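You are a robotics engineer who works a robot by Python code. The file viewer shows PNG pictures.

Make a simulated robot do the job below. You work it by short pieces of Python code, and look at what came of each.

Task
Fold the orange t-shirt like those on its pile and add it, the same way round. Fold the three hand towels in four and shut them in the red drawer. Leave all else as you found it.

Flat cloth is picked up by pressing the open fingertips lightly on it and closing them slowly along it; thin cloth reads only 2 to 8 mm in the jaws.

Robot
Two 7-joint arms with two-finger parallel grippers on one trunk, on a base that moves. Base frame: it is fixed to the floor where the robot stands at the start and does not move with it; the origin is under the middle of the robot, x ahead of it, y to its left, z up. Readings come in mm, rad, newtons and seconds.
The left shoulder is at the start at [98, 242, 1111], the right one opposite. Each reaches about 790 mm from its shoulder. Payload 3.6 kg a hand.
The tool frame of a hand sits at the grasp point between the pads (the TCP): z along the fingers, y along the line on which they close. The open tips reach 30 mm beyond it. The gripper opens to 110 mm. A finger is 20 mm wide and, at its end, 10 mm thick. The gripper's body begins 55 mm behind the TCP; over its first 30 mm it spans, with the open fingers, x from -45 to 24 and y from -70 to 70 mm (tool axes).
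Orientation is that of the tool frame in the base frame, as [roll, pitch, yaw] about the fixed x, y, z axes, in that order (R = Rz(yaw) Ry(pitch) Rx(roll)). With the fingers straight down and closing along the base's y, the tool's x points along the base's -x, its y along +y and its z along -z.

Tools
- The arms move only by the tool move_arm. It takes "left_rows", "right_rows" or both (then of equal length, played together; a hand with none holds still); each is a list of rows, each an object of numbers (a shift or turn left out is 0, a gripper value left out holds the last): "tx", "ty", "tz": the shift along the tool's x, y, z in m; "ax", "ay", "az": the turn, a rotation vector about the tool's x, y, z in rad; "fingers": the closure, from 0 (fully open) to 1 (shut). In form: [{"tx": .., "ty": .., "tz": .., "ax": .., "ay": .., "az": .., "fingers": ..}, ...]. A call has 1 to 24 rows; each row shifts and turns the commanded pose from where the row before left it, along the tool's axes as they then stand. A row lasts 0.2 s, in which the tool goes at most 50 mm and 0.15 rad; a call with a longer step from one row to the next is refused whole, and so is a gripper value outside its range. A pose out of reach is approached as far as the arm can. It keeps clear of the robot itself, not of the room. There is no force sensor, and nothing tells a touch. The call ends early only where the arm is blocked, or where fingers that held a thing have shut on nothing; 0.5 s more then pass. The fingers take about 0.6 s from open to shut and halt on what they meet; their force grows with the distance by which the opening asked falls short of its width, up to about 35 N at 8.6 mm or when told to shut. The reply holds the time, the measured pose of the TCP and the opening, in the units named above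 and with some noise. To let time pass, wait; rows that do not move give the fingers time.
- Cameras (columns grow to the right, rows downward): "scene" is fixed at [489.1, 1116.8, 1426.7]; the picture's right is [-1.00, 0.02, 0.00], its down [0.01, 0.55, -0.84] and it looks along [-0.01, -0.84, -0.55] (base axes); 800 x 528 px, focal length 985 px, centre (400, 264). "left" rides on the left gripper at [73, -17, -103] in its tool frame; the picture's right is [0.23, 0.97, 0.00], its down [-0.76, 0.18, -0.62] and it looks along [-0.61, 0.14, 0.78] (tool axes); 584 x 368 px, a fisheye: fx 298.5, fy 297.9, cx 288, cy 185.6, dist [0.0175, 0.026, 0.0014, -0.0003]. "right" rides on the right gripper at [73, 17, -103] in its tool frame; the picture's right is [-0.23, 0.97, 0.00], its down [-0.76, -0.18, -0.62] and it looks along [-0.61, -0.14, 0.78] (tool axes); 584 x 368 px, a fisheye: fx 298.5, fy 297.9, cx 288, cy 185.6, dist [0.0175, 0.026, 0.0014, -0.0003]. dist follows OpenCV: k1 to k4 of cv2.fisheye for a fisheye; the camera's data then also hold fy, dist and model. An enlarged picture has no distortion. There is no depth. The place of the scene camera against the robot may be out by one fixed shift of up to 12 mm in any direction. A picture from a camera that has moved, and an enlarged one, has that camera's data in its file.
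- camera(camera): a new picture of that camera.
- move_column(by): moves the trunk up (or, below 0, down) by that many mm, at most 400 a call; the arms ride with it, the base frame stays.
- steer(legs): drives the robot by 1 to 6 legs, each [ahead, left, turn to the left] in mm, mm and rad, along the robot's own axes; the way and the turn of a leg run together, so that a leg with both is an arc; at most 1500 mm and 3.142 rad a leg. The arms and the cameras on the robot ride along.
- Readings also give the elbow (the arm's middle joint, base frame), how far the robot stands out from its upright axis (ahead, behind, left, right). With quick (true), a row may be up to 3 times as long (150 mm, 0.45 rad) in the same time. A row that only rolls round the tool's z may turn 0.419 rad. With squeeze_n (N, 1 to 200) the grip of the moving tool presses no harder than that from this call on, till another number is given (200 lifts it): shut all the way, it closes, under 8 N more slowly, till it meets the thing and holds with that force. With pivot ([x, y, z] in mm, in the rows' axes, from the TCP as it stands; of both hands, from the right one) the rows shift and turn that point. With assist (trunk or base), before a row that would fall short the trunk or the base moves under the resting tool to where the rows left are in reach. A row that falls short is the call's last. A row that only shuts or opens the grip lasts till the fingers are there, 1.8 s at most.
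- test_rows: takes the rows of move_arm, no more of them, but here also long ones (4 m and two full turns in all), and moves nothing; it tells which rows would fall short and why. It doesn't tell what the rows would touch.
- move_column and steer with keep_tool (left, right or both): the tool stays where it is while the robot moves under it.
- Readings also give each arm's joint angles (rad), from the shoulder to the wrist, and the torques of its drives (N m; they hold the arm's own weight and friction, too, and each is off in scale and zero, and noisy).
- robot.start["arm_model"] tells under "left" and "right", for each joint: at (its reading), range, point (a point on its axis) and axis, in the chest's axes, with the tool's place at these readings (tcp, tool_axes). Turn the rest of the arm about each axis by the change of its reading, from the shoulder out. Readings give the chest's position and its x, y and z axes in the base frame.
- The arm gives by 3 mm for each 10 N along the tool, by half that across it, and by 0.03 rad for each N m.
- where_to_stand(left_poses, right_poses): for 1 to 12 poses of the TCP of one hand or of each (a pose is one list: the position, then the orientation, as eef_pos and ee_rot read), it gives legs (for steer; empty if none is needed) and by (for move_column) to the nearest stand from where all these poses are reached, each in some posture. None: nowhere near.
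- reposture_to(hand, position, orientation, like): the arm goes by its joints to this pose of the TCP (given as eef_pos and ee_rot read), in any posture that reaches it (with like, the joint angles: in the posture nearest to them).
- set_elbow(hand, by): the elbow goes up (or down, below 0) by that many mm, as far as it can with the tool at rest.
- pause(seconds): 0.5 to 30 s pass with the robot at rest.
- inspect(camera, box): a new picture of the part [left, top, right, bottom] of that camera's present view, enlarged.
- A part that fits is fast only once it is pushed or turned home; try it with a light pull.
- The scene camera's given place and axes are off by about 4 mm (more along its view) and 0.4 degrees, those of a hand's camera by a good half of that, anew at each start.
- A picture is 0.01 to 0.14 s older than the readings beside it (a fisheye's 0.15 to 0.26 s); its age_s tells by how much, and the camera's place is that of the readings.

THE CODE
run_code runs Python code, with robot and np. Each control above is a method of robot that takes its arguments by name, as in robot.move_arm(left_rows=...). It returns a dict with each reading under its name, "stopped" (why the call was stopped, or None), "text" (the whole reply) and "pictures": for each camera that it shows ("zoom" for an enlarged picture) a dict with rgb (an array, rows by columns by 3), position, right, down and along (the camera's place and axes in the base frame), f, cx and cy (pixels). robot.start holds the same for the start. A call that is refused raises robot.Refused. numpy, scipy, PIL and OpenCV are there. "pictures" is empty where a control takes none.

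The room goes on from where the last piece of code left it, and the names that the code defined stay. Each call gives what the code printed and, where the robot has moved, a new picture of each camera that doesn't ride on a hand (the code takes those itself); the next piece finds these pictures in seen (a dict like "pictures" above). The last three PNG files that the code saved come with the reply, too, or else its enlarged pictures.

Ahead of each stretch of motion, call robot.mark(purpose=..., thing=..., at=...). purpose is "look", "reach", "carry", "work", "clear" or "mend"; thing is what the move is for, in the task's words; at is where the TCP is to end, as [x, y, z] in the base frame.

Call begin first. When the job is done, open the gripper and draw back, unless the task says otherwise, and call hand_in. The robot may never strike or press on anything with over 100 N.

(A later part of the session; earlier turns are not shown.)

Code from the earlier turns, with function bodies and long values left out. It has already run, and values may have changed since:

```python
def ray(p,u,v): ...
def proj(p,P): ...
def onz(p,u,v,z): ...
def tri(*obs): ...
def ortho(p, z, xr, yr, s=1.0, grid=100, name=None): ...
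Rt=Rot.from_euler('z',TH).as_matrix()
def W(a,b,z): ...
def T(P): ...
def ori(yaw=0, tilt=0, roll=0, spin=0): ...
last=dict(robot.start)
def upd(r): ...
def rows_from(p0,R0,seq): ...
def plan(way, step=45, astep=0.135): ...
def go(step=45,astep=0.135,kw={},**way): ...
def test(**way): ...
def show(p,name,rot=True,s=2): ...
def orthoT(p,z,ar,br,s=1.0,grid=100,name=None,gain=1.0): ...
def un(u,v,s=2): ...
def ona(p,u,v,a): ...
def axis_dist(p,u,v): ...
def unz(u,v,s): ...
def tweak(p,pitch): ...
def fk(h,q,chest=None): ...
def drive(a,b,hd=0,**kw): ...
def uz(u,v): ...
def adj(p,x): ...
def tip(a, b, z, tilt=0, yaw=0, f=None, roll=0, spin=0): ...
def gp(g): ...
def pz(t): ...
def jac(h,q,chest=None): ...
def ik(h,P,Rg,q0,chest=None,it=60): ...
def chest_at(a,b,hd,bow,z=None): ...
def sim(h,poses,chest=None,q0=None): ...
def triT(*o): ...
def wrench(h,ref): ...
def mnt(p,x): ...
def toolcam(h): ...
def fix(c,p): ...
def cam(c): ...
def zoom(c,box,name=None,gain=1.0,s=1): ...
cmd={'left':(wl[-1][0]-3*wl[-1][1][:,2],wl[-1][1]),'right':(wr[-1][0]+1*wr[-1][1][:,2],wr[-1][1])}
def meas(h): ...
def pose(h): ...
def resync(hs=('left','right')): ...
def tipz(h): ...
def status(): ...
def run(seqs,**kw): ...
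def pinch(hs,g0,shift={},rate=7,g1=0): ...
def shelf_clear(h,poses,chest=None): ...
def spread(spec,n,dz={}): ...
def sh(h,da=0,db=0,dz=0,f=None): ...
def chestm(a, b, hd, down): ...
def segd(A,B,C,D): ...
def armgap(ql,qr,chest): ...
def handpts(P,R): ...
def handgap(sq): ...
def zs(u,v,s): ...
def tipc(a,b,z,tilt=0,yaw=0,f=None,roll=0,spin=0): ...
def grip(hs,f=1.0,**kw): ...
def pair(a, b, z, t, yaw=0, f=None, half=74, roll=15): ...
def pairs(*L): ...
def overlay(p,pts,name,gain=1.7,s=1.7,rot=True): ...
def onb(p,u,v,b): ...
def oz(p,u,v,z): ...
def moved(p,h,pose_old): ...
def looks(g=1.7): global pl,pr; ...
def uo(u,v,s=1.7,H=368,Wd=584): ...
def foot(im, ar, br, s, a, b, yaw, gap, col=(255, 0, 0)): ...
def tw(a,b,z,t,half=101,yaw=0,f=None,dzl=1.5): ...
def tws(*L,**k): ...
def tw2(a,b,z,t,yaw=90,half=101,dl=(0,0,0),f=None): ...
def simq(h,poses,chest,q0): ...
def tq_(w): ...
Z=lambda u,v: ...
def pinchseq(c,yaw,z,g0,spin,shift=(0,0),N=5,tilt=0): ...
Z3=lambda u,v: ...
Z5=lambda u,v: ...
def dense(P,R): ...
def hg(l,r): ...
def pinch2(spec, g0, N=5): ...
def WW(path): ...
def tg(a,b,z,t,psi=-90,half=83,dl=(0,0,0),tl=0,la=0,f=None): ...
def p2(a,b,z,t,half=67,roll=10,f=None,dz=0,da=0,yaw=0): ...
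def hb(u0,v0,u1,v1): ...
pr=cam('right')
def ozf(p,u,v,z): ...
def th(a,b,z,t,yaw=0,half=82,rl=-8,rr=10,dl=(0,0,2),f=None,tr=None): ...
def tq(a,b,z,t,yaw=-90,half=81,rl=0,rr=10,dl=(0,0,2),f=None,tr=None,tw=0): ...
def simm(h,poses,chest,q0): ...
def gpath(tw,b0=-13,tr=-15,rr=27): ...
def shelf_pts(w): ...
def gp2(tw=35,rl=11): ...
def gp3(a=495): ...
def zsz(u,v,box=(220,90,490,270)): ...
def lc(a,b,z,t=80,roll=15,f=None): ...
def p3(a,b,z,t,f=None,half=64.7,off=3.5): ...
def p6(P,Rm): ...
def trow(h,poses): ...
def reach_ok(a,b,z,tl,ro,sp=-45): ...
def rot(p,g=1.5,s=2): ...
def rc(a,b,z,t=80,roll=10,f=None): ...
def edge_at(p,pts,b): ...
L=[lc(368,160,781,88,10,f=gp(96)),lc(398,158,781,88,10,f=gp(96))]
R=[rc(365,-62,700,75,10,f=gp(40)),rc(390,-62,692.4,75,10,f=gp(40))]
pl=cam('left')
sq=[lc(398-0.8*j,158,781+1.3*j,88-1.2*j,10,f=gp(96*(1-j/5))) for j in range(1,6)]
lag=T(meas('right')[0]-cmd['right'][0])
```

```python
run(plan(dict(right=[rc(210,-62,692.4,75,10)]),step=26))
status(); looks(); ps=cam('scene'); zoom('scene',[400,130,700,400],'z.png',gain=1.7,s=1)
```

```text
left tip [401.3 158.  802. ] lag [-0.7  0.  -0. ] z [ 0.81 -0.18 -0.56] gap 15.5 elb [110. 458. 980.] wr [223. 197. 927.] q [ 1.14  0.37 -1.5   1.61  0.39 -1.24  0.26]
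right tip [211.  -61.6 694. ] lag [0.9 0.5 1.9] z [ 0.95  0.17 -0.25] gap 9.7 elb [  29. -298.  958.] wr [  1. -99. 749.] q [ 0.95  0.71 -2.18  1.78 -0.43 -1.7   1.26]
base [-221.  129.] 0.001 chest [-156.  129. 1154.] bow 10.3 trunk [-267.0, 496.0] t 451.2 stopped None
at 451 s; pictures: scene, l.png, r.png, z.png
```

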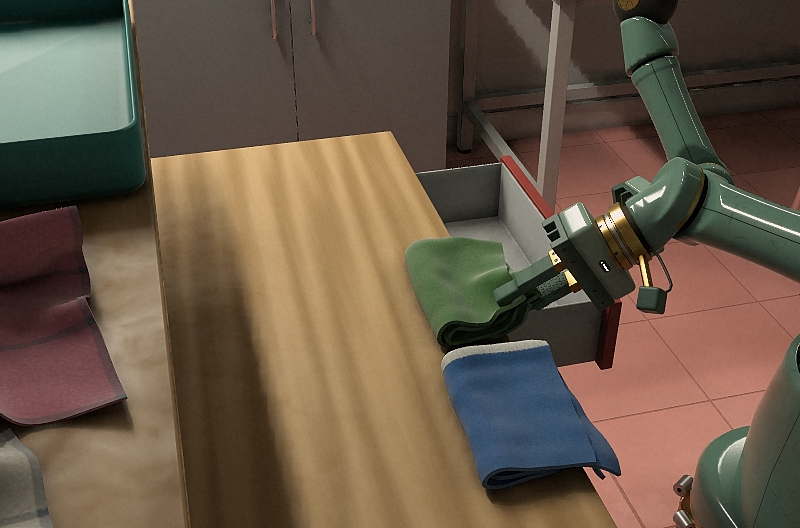

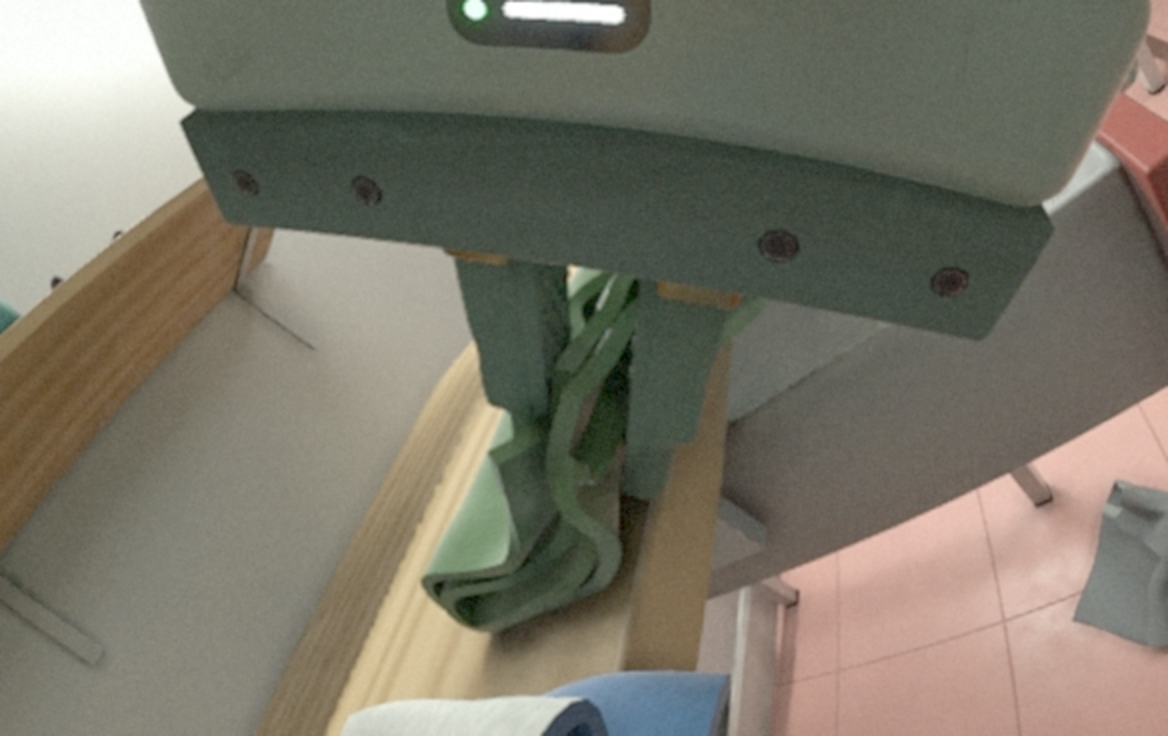

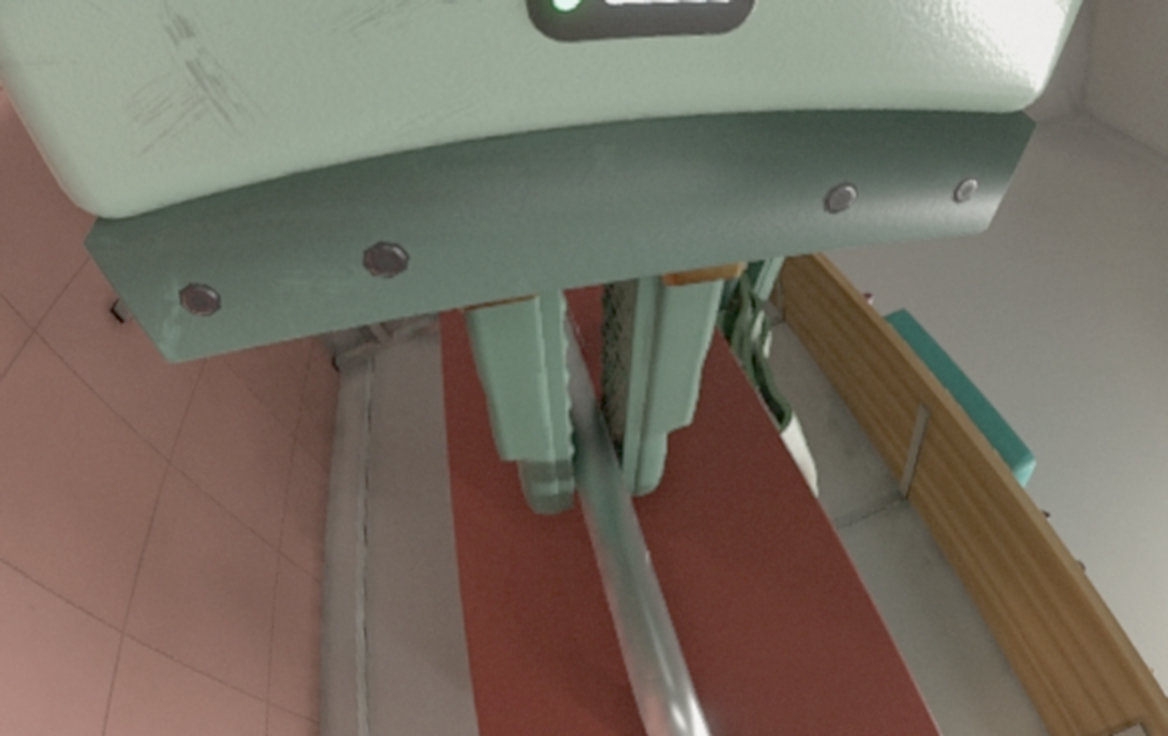

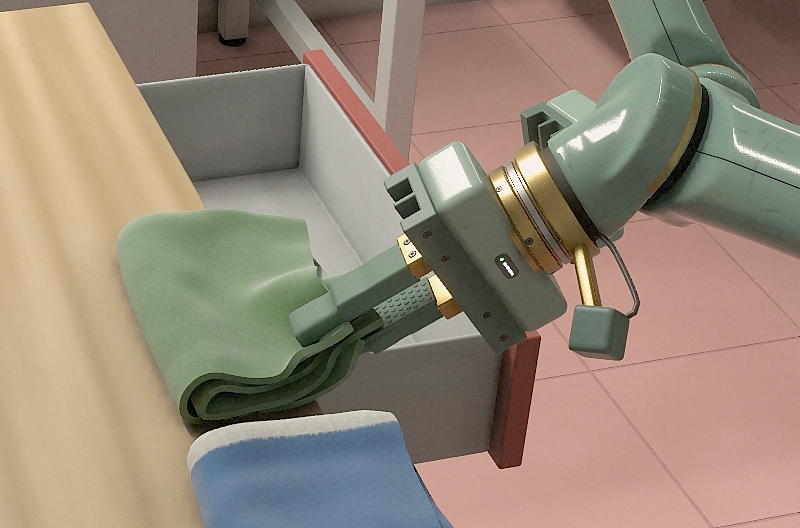

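```python
zp=zoom('scene',[400,130,700,400],'z.png',gain=1.7,s=1)
for nm,(u,v),a in (('panel far top outer',(320,50),232),('panel near top outer',(541,333),232),('panel near bottom outer',(521,466),232),('panel near top inner',(512,337),250),('inner far top',(305,66),252),('inner far bottom',(300,168),252),('side near top',(501,337),250),('side near bottom',(488,452),250)):
    print(nm,ona(zp,u,v,a),ona(zp,u,v,a+8))
print('left cam: side bottom edge',[ (onb(pl,*un(u,v),b)) for b in (120,140,200) for u,v in ((710,598),(1010,470),(1165,385))])
print('left cam: side top edge',[ (onb(pl,*un(u,v),b)) for b in (120,140,200) for u,v in ((730,420),(885,325),(1115,165))])
```

```text
panel far top outer [ 232. -281.  737.] [ 240. -261.  748.]
panel near top outer [232. 114. 741.] [240. 127. 752.]
panel near bottom outer [232. 114. 637.] [240. 128. 650.]
panel near top inner [250. 111. 740.] [258. 126. 751.]
inner far top [ 252. -259.  737.] [ 260. -238.  749.]
inner far bottom [ 252. -255.  649.] [ 260. -235.  662.]
side near top [250.  98. 730.] [258. 112. 742.]
side near bottom [250. 102. 642.] [258. 117. 655.]
left cam: side bottom edge [array([487., 120., 682.]), array([338., 120., 679.]), array([278., 120., 677.]), array([459., 140., 708.]), array([332., 140., 705.]), array([280., 140., 704.]), array([374., 200., 785.]), array([313., 200., 784.]), array([288., 200., 784.])]
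left cam: side top edge [array([396., 120., 764.]), array([338., 120., 762.]), array([263., 120., 760.]), array([382., 140., 778.]), array([331., 140., 776.]), array([267., 140., 774.]), array([337., 200., 820.]), array([313., 200., 819.]), array([282., 200., 818.])]
at 451 s; pictures: z.png
```

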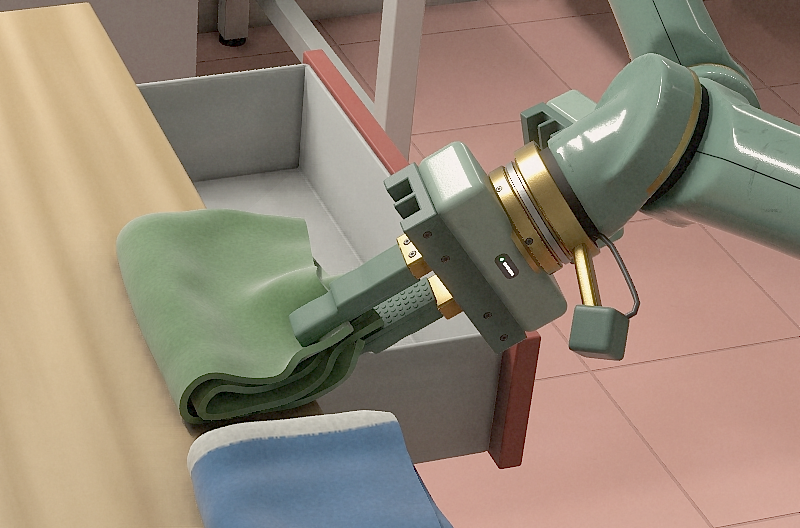

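```python
print(tq_(plan(dict(right=[rc(90,-62,693.5,75,10)]),step=26)))
for a in (180,160,142,124,106,90):
    run(plan(dict(right=[rc(a,-62,693.5,75,10)]),step=16))
    lag=T(meas('right')[0]-cmd['right'][0]); print(a,lag.round(1),last['right_finger_gap'])
    if lag[0]>3.5 or last['right_finger_gap']<8: break
status(); looks(); ps=cam('scene'); zp=zoom('scene',[400,130,760,400],'z.png',gain=1.7,s=1)
```

```text
every row is in reach
180 [0.9 0.5 0.8] 9.7
160 [1.7 0.5 1. ] 9.7
142 [1.  0.7 0.9] 9.7
124 [1.4 0.8 1.2] 9.7
106 [1.9 0.7 1.2] 9.7
90 [0.5 0.8 1.6] 9.7
left tip [401.4 158.  802. ] lag [-0.7  0.  -0. ] z [ 0.81 -0.18 -0.56] gap 15.5 elb [110. 458. 979.] wr [223. 196. 927.] q [ 1.14  0.37 -1.5   1.61  0.39 -1.24  0.26]
right tip [ 90.6 -61.2 694.8] lag [0.5 0.8 1.6] z [ 0.95  0.17 -0.25] gap 9.7 elb [ -30. -309.  929.] wr [-120. -100.  750.] q [ 0.68  0.76 -2.18  1.89 -0.53 -1.98  1.3 ]
base [-221.  129.] 0.001 chest [-155.  129. 1153.] bow 10.4 trunk [-267.0, 496.0] t 455.7 stopped None
at 456 s; pictures: scene, l.png, r.png, z.png
```

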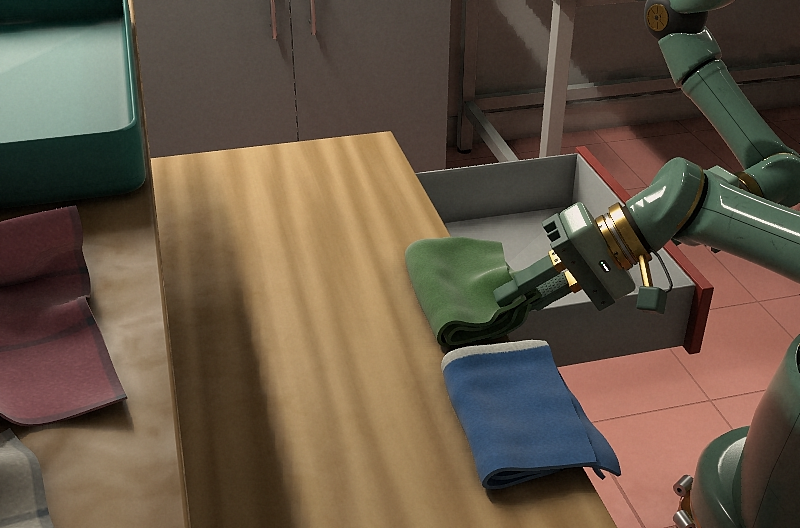

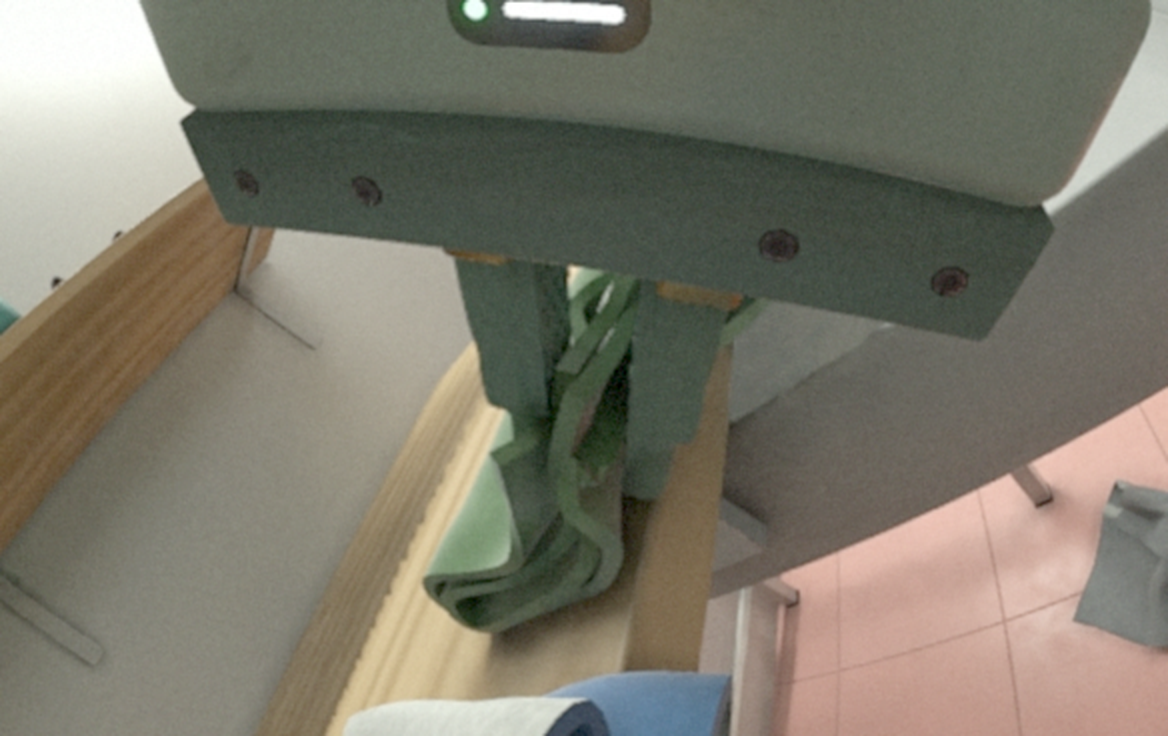

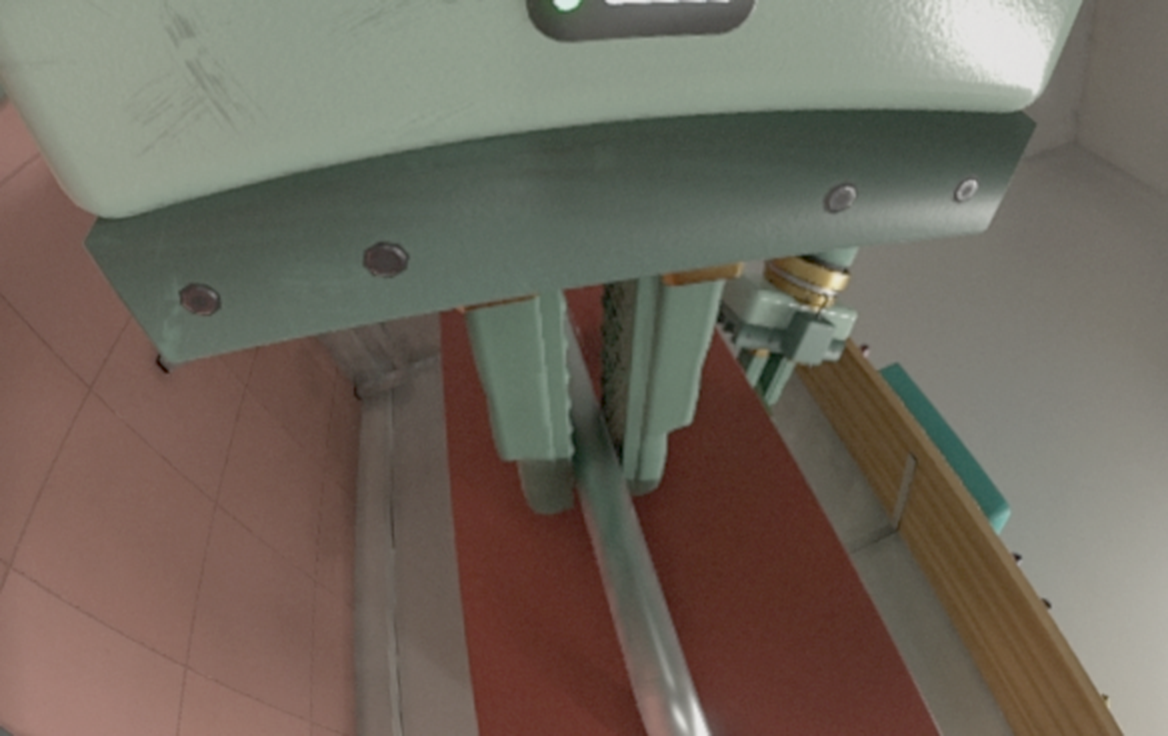

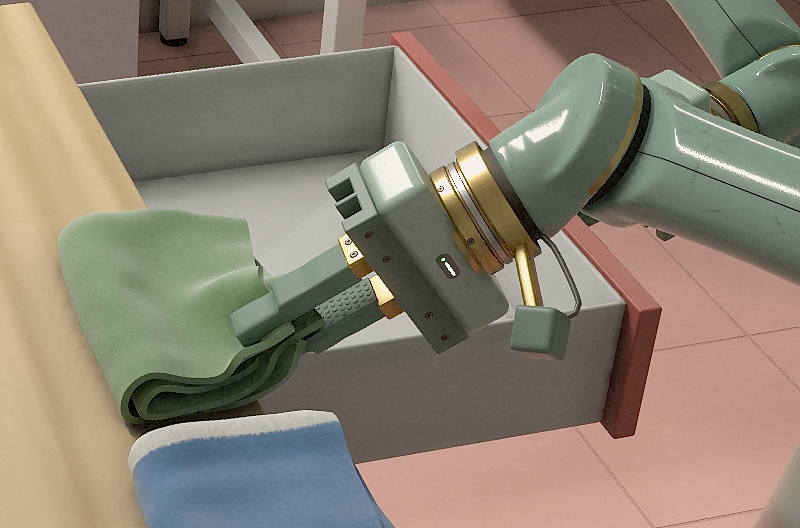

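```python
R=[rc(55,-64,702,75,10),rc(48,-62,760,72,10,f=gp(70)),rc(75,-55,835,66,10,f=gp(90)),rc(240,5,835,72,10,f=gp(96)),rc(325,42,785,80,10,f=gp(96))]
w=plan(dict(right=R),step=[20,35,45,48,35]); t=tq_(w); G=[hg(pose('left'),r) for r in w['right']]; print(t,min(G))
if 'every row' in t and min(G)>25:
    robot.mark(purpose='reach',thing='green hand towel',at=R[-1][0].tolist())
    grip(['right'],gp(44))
    run(w); status(); looks(); ps=cam('scene'); zp=zoom('scene',[400,130,760,400],'z.png',gain=1.7,s=1)
```

```text
right hand would fall short: row 6 (row 6: joint 4 at its end (1 is at the shoulder); short by 13.0 mm and 0.017 rad; another posture of the arm reaches the last pose; wi 67
at 456 s; pictures: scene
```

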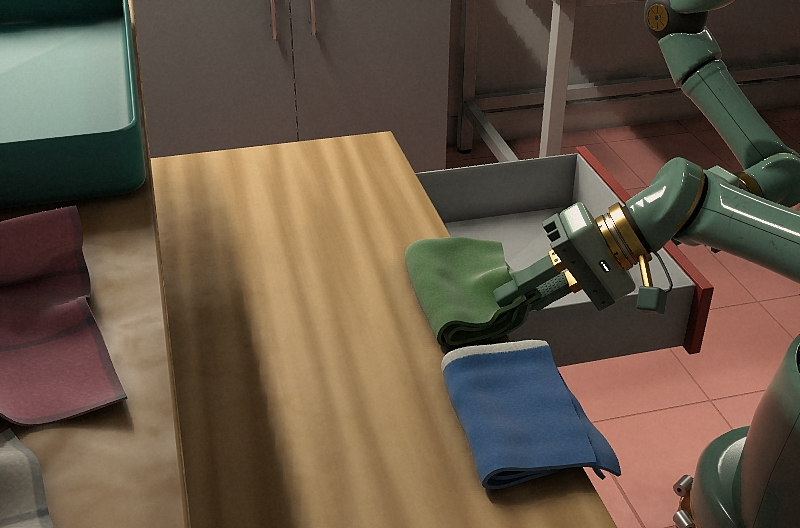

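```python
R=[rc(55,-64,702,76,10),rc(58,-62,790,86,12),rc(85,-55,832,86,12),rc(240,5,835,82,10,f=gp(96)),rc(325,42,785,80,10,f=gp(96))]
w=plan(dict(right=R),step=[20,40,45,48,35]); t=tq_(w); G=[hg(pose('left'),r) for r in w['right']]; print(t,min(G))
if 'every row' in t and min(G)>25:
    robot.mark(purpose='reach',thing='green hand towel',at=R[-1][0].tolist())
    grip(['right'],gp(44))
    run(w); status(); looks(); ps=cam('scene'); zp=zoom('scene',[400,130,760,400],'z.png',gain=1.7,s=1)
```

```text
every row is in reach 67
left tip [401.6 157.7 801.8] lag [-0.5 -0.2 -0.2] z [ 0.81 -0.18 -0.56] gap 15.5 elb [110. 457. 980.] wr [223. 196. 927.] q [ 1.14  0.37 -1.5   1.6   0.39 -1.24  0.26]
right tip [325.4  42.1 786.1] lag [0.3 0.2 1.3] z [ 0.97  0.17 -0.17] gap 95.9 elb [  89. -242.  974.] wr [111.   4. 823.] q [ 1.12  0.52 -1.95  1.77 -0.23 -1.59  0.96]
base [-221.  129.] 0.001 chest [-156.  128. 1154.] bow 10.3 trunk [-267.0, 496.0] t 459.6 stopped None
at 460 s; pictures: scene, l.png, r.png, z.png
```

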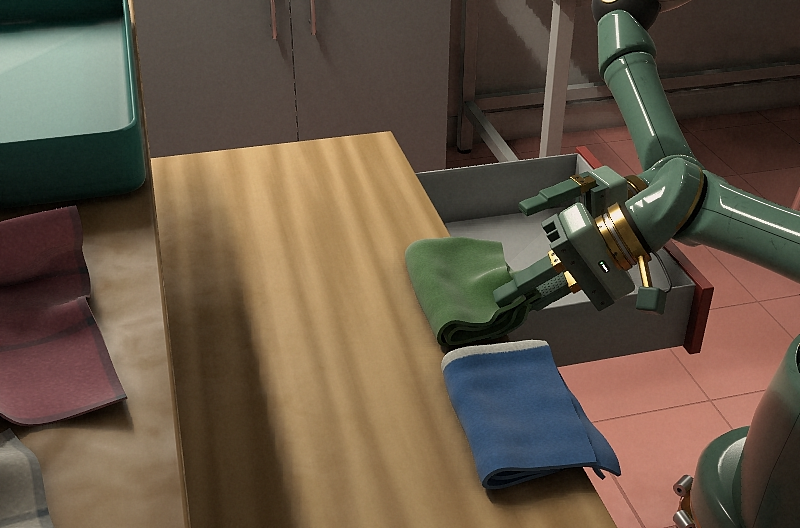

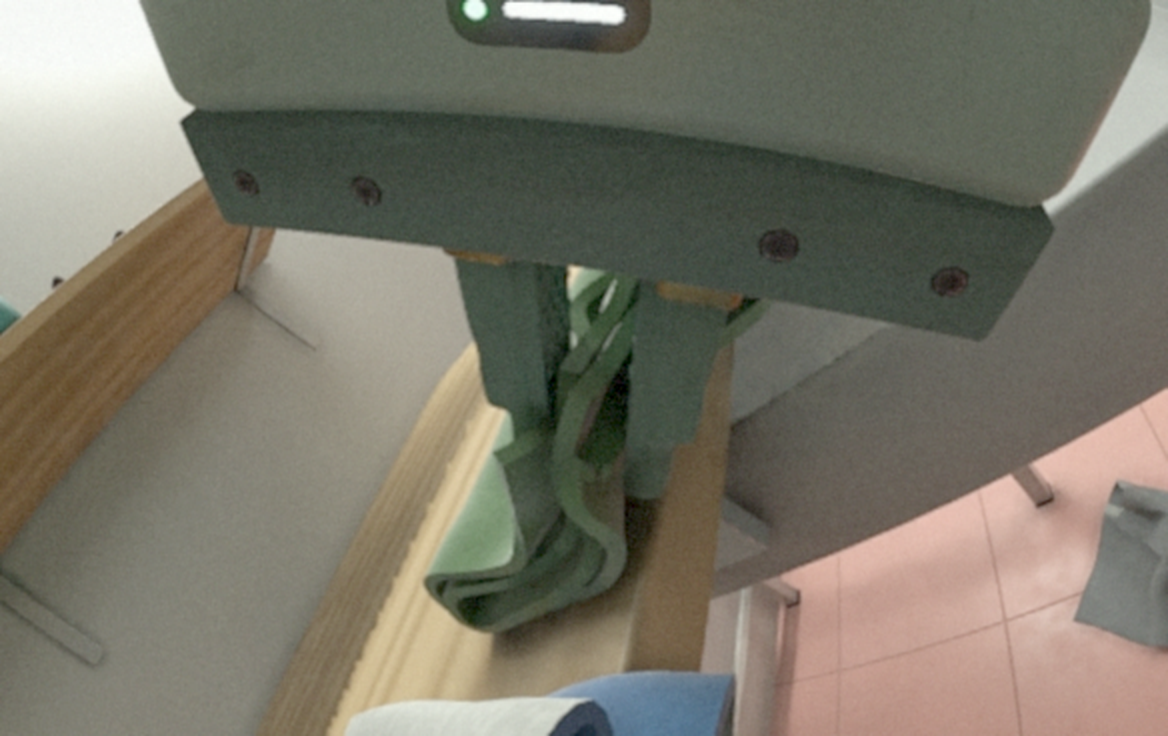

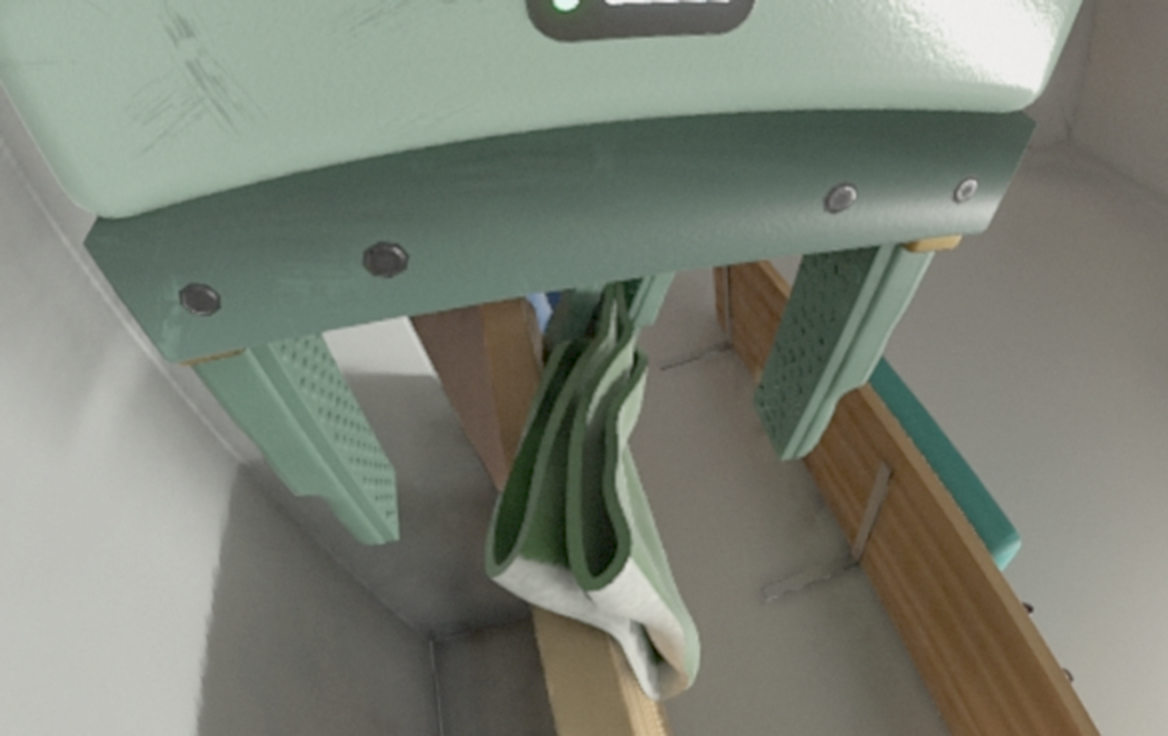

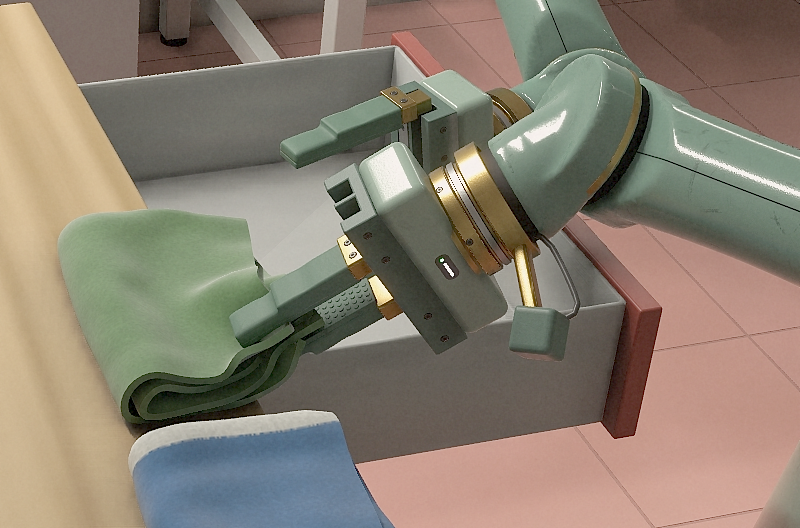

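```python
print('back-left floor corner',[onb(pr,*un(430,640),b) for b in (98,103,108)],[oz(pr,*un(430,640),z) for z in (650,656,662)])
print('left wall floor line',[[oz(pr,*un(u,v),z)[:2].tolist() for u,v in ((120,340),(245,462),(430,640))] for z in (650,656,662)])
print('left wall top',[[oz(pr,*un(u,v),z)[:2].tolist() for u,v in ((412,318),(500,487))] for z in (740,746)])
print('top fold corner',triT((ps,502,241),(pr,*un(632,560))))
print('low fold corner',[onb(pr,*un(492,572),b) for b in (18,24,30)])
print('inner front-right: top',oz(zp,394,48,745),'bottom',[oz(zp,385,146,z) for z in (650,656,662)],'inner front-left top',oz(zp,615,298,745))
print('right wall floor line',[[oz(zp,u,v,z)[:2].tolist() for u,v in ((140,180),(385,146))] for z in (650,656,662)])
```

```text
back-left floor corner [array([510.,  98., 664.]), array([520., 103., 659.]), array([530., 108., 655.])] [array([542., 114., 650.]), array([528., 107., 656.]), array([514., 100., 662.])]
left wall floor line [[[277.0, 107.0], [352.0, 115.0], [542.0, 114.0]], [[274.0, 100.0], [346.0, 108.0], [528.0, 107.0]], [[271.0, 94.0], [340.0, 101.0], [514.0, 100.0]]]
left wall top [[[324.0, 131.0], [426.0, 126.0]], [[311.0, 110.0], [400.0, 105.0]]]
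top fold corner (array([356.1,  29.6, 791.2]), [1.4, 1.4])
low fold corner [array([319.,  18., 760.]), array([329.,  24., 758.]), array([339.,  30., 755.])]
inner front-right: top [ 138. -244.  745.] bottom [array([ 130., -257.,  650.]), array([ 134., -247.,  656.]), array([ 139., -238.,  662.])] inner front-left top [139. 105. 745.]
right wall floor line [[[335.0, -255.0], [130.0, -257.0]], [[339.0, -246.0], [134.0, -247.0]], [[342.0, -236.0], [139.0, -238.0]]]
at 460 s; pictures: none, as the robot has not moved
```

```python
zq=zoom('scene',[470,225,550,305],'z.png',gain=1.9,s=1)
print(triT((zp,263,276),(pr,*un(492,572))))
print('stripe at table edge',[oz(pr,*un(612,636),z) for z in (779,783)],'far end',[oz(pr,*un(660,697),z) for z in (779,783)])
print([ (a,ona(pr,*un(492,572),a)) for a in (350,360,370,380)])
```

```text
(array([346.8,  35.4, 751.9]), [1.0, 1.0])
stripe at table edge [array([359.,  12., 779.]), array([312.,  -7., 783.])] far end [array([560.,  46., 779.]), array([452.,  17., 783.])]
[(350, array([350.,  36., 752.])), (360, array([360.,  42., 749.])), (370, array([370.,  48., 746.])), (380, array([380.,  54., 743.]))]
at 460 s; pictures: z.png
```

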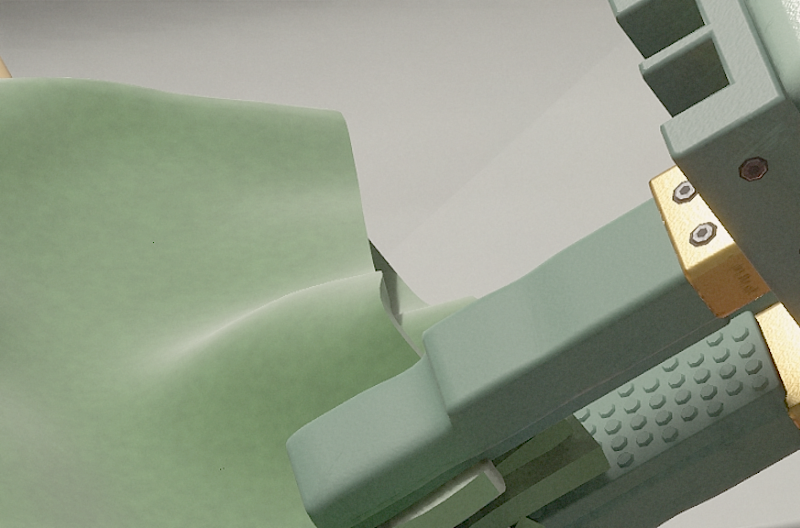

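```python
R=[rc(350,53,781,80,10,f=gp(96)),rc(393,53,781,80,10)]
w=plan(dict(right=R),step=22); print(min(hg(pose('left'),r) for r in w['right']))
robot.mark(purpose='reach',thing='green hand towel',at=R[-1][0].tolist())
run(w)
run(dict(right=[rc(393-0.4*j,53,781+1.6*j,80-1.6*j,10,f=gp(96*(1-j/5))) for j in range(1,6)])); grip(['right'])
status(); looks(); ps=cam('scene'); zp=zoom('scene',[390,200,630,380],'z.png',gain=1.7,s=1)
```

```text
46
left tip [401.6 157.8 801.7] lag [-0.4 -0.1 -0.3] z [ 0.81 -0.18 -0.56] gap 15.5 elb [110. 457. 980.] wr [223. 197. 927.] q [ 1.14  0.37 -1.5   1.61  0.39 -1.24  0.26]
right tip [391.6  53.1 788.8] lag [0.6 0.1 0.4] z [ 0.94  0.17 -0.3 ] gap 10.8 elb [ 119. -225. 1005.] wr [185.  15. 857.] q [ 1.26  0.46 -1.92  1.64 -0.04 -1.33  0.84]
base [-221.  129.] 0.001 chest [-155.  129. 1154.] bow 10.3 trunk [-267.0, 496.0] t 462.9 stopped None
at 463 s; pictures: scene, l.png, r.png, z.png
```

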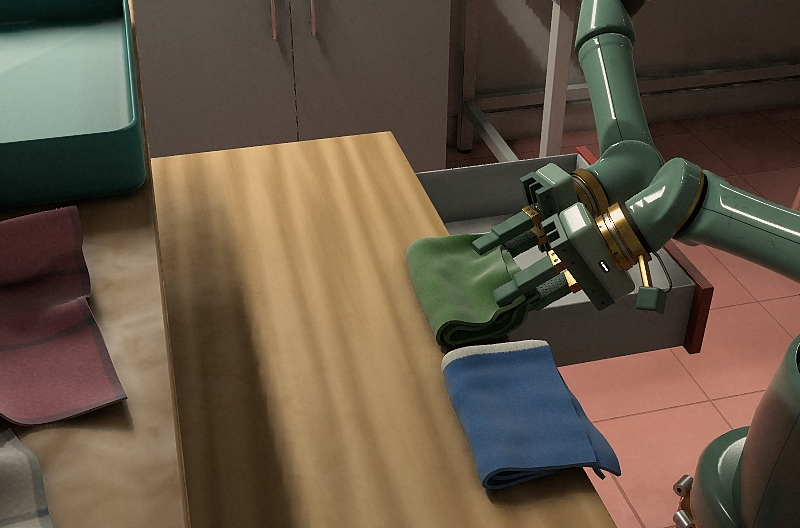

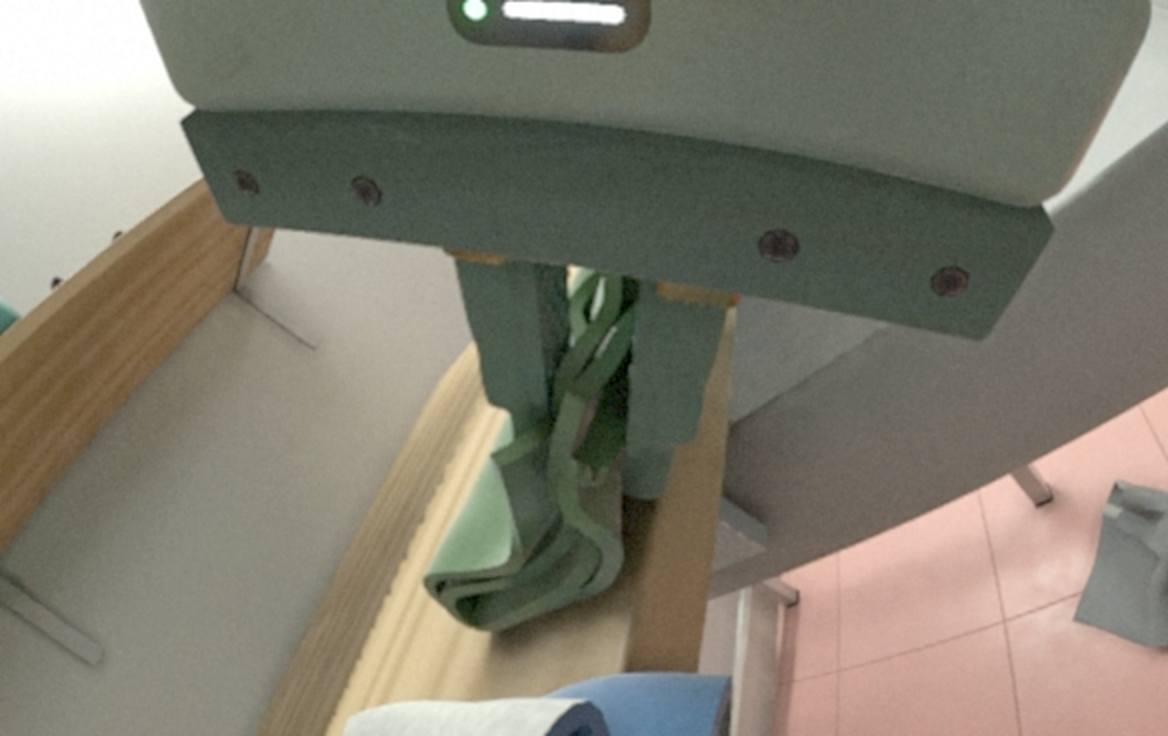

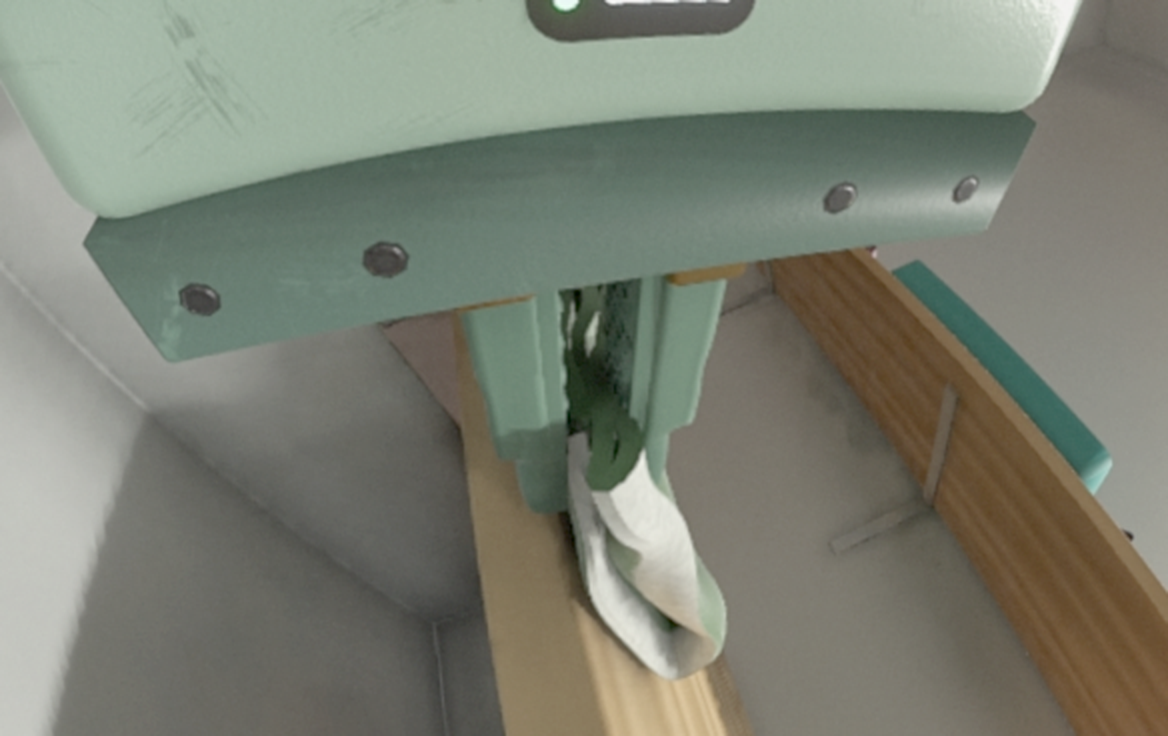

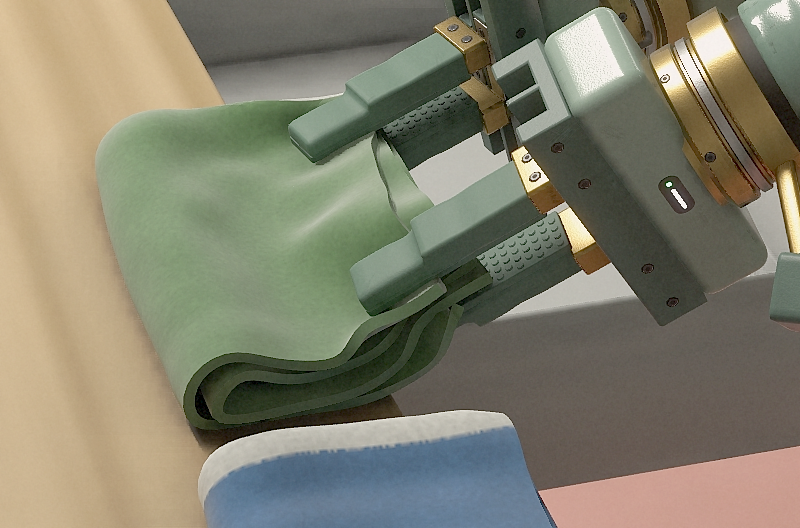

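```python
def boxd(X,lo,hi): return np.linalg.norm(np.maximum(np.maximum(np.array(lo)-X,X-np.array(hi)),0),axis=1).min()
def drawer_gap(P,Rg,out=300):
    X=dense(P,Rg)@Rt; f=437-out
    return [round(boxd(X,*bx)) for bx in (((f,104,650),(525,113,746)),((f,-253,650),(525,-244,746)),((f-19,-258,648),(f,126,751)),((406,-330,753),(1000,1200,777)))]
def p4(a,b,z,t,f=None,half=52.5,off=3,rl=8,rr=11):
    d=np.array([np.sin(np.radians(t)),-np.cos(np.radians(t))])*off
    return tipc(a+d[0],b+half,z+1.5+d[1],t,roll=-rl,spin=90,f=f),tipc(a-d[0],b-half,z-1.5-d[1],t,roll=rr,spin=-90,f=f)
path=[p4(392,102,825,55),p4(362,60,875,32),p4(356,-10,850,24),p4(362,-10,790,24),p4(374,-10,745,28),p4(352,-10,714,37),p4(328,-10,695,45)]
for p in path: print(hg(*p),drawer_gap(*p[0][:2]),drawer_gap(*p[1][:2]))
w=plan(WW(path),step=35); print(tq_(w))
```

```text
45 [75, 373, 142, 49] [81, 218, 139, 51]
45 [128, 365, 201, 106] [162, 253, 199, 109]
45 [120, 299, 191, 87] [197, 206, 190, 90]
45 [75, 272, 156, 44] [172, 154, 155, 47]
45 [45, 258, 139, 32] [147, 111, 138, 34]
45 [26, 254, 84, 62] [139, 81, 81, 64]
45 [16, 254, 43, 88] [139, 70, 38, 91]
every row is in reach
at 463 s; pictures: scene
```

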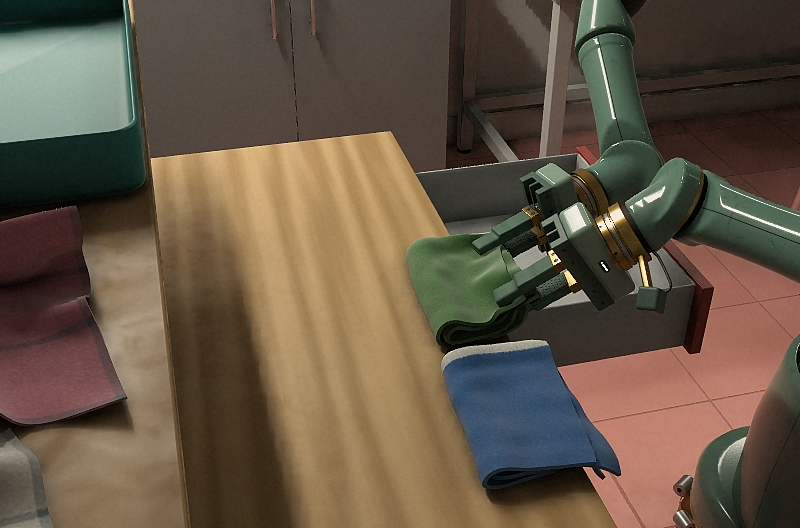

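```python
robot.mark(purpose='carry',thing='green hand towel',at=path[-1][0][0].tolist())
path=[p4(392,102,825,55),p4(362,60,875,32),p4(354,-12,850,24),p4(358,-12,790,24),p4(372,-12,748,28)]
run(plan(WW(path),step=35)); status(); looks(); ps=cam('scene'); zp=zoom('scene',[390,130,690,360],'z.png',gain=1.7,s=1)
```

```text
left tip [373.5  40.1 745.6] lag [ 0.2 -0.5  0. ] z [ 0.46 -0.14 -0.88] gap 11.0 elb [125. 316. 988.] wr [271.  70. 940.] q [ 1.18 -0.09 -1.41  1.05  0.95 -1.34  0.  ]
right tip [370.4 -64.4 747.2] lag [-0.1 -0.  -0.3] z [ 0.46  0.19 -0.87] gap 10.4 elb [ 112. -297. 1092.] wr [ 269. -108.  940.] q [ 1.56  0.72 -2.    1.63  1.09 -0.76 -0.1 ]
base [-220.  129.] 0.001 chest [-155.  128. 1154.] bow 10.3 trunk [-267.0, 496.0] t 466.0 stopped None
at 466 s; pictures: scene, l.png, r.png, z.png
```

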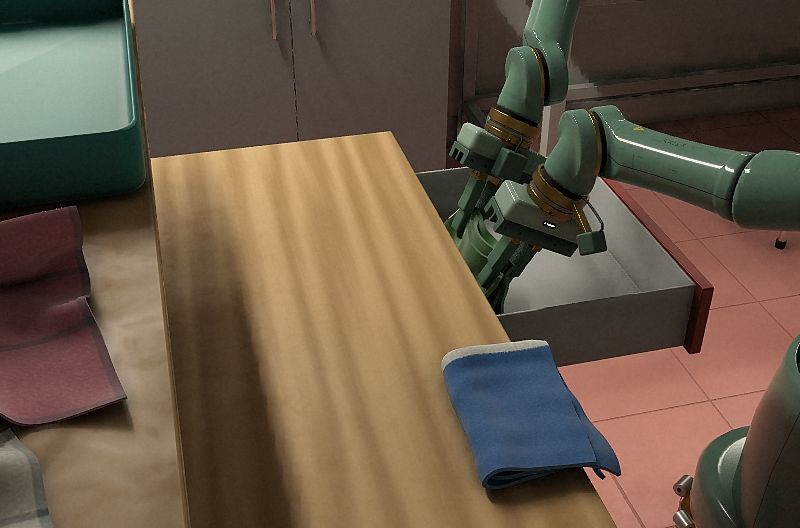

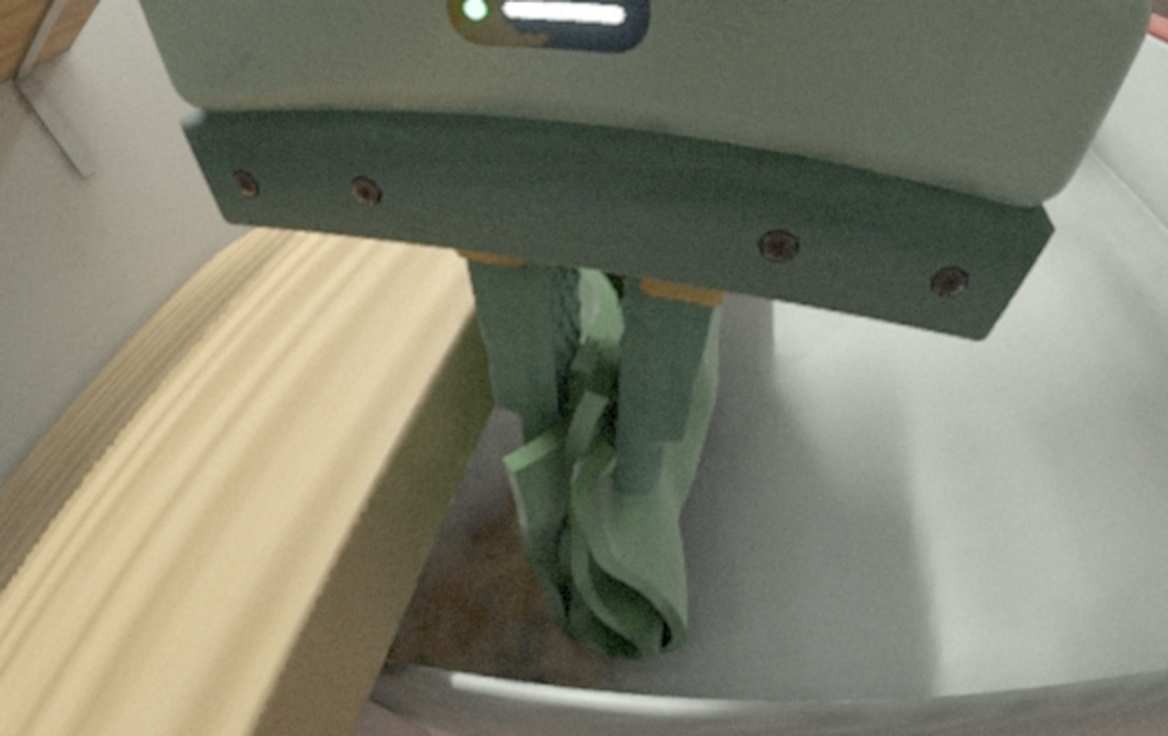

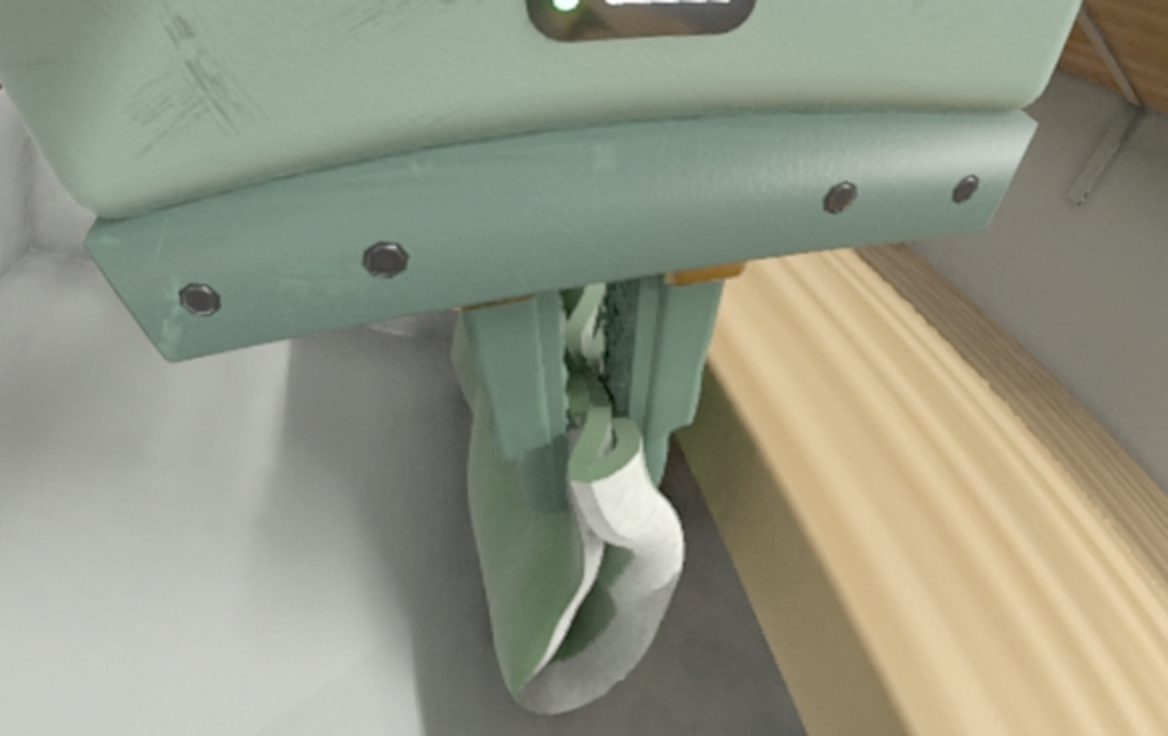

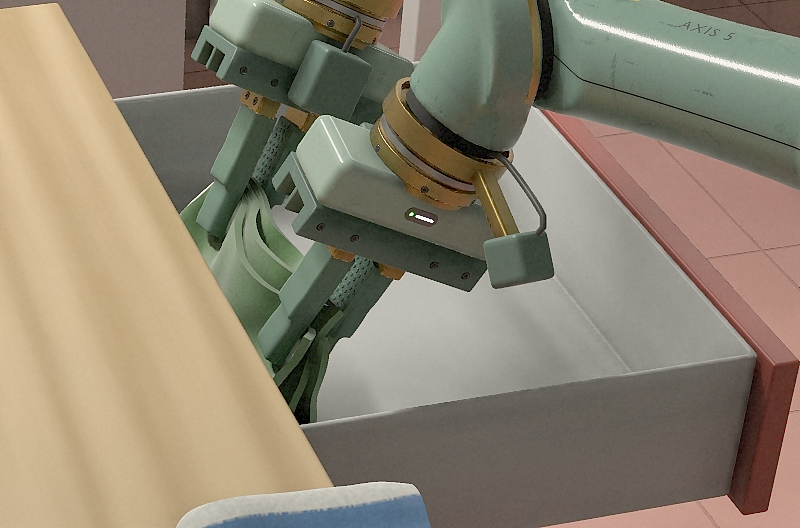

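```python
path=[p4(363,-12,727,33),p4(347,-12,709,39),p4(330,-12,694,44)]
print([drawer_gap(*p[0][:2]) for p in path])
run(plan(WW(path),step=16)); status(); looks(); ps=cam('scene'); zp=zoom('scene',[390,130,690,360],'z.png',gain=1.7,s=1)
```

```text
[[30, 252, 109, 49], [24, 252, 73, 66], [16, 252, 46, 84]]
left tip [331.3  39.9 691.8] lag [-0.7 -0.6 -0.4] z [ 0.68 -0.14 -0.72] gap 10.8 elb [ 89. 331. 938.] wr [180.  70. 850.] q [ 1.   -0.04 -1.58  1.19  0.42 -1.28  0.34]
right tip [327.6 -64.4 693.8] lag [-0.1  0.1  0.6] z [ 0.68  0.19 -0.71] gap 10.4 elb [  59. -317. 1011.] wr [ 178. -107.  852.] q [ 1.15  0.8  -1.79  1.74  0.25 -0.85  0.36]
base [-220.  129.] 0.001 chest [-155.  128. 1154.] bow 10.3 trunk [-267.0, 496.0] t 467.8 stopped None
at 468 s; pictures: scene, l.png, r.png, z.png
```

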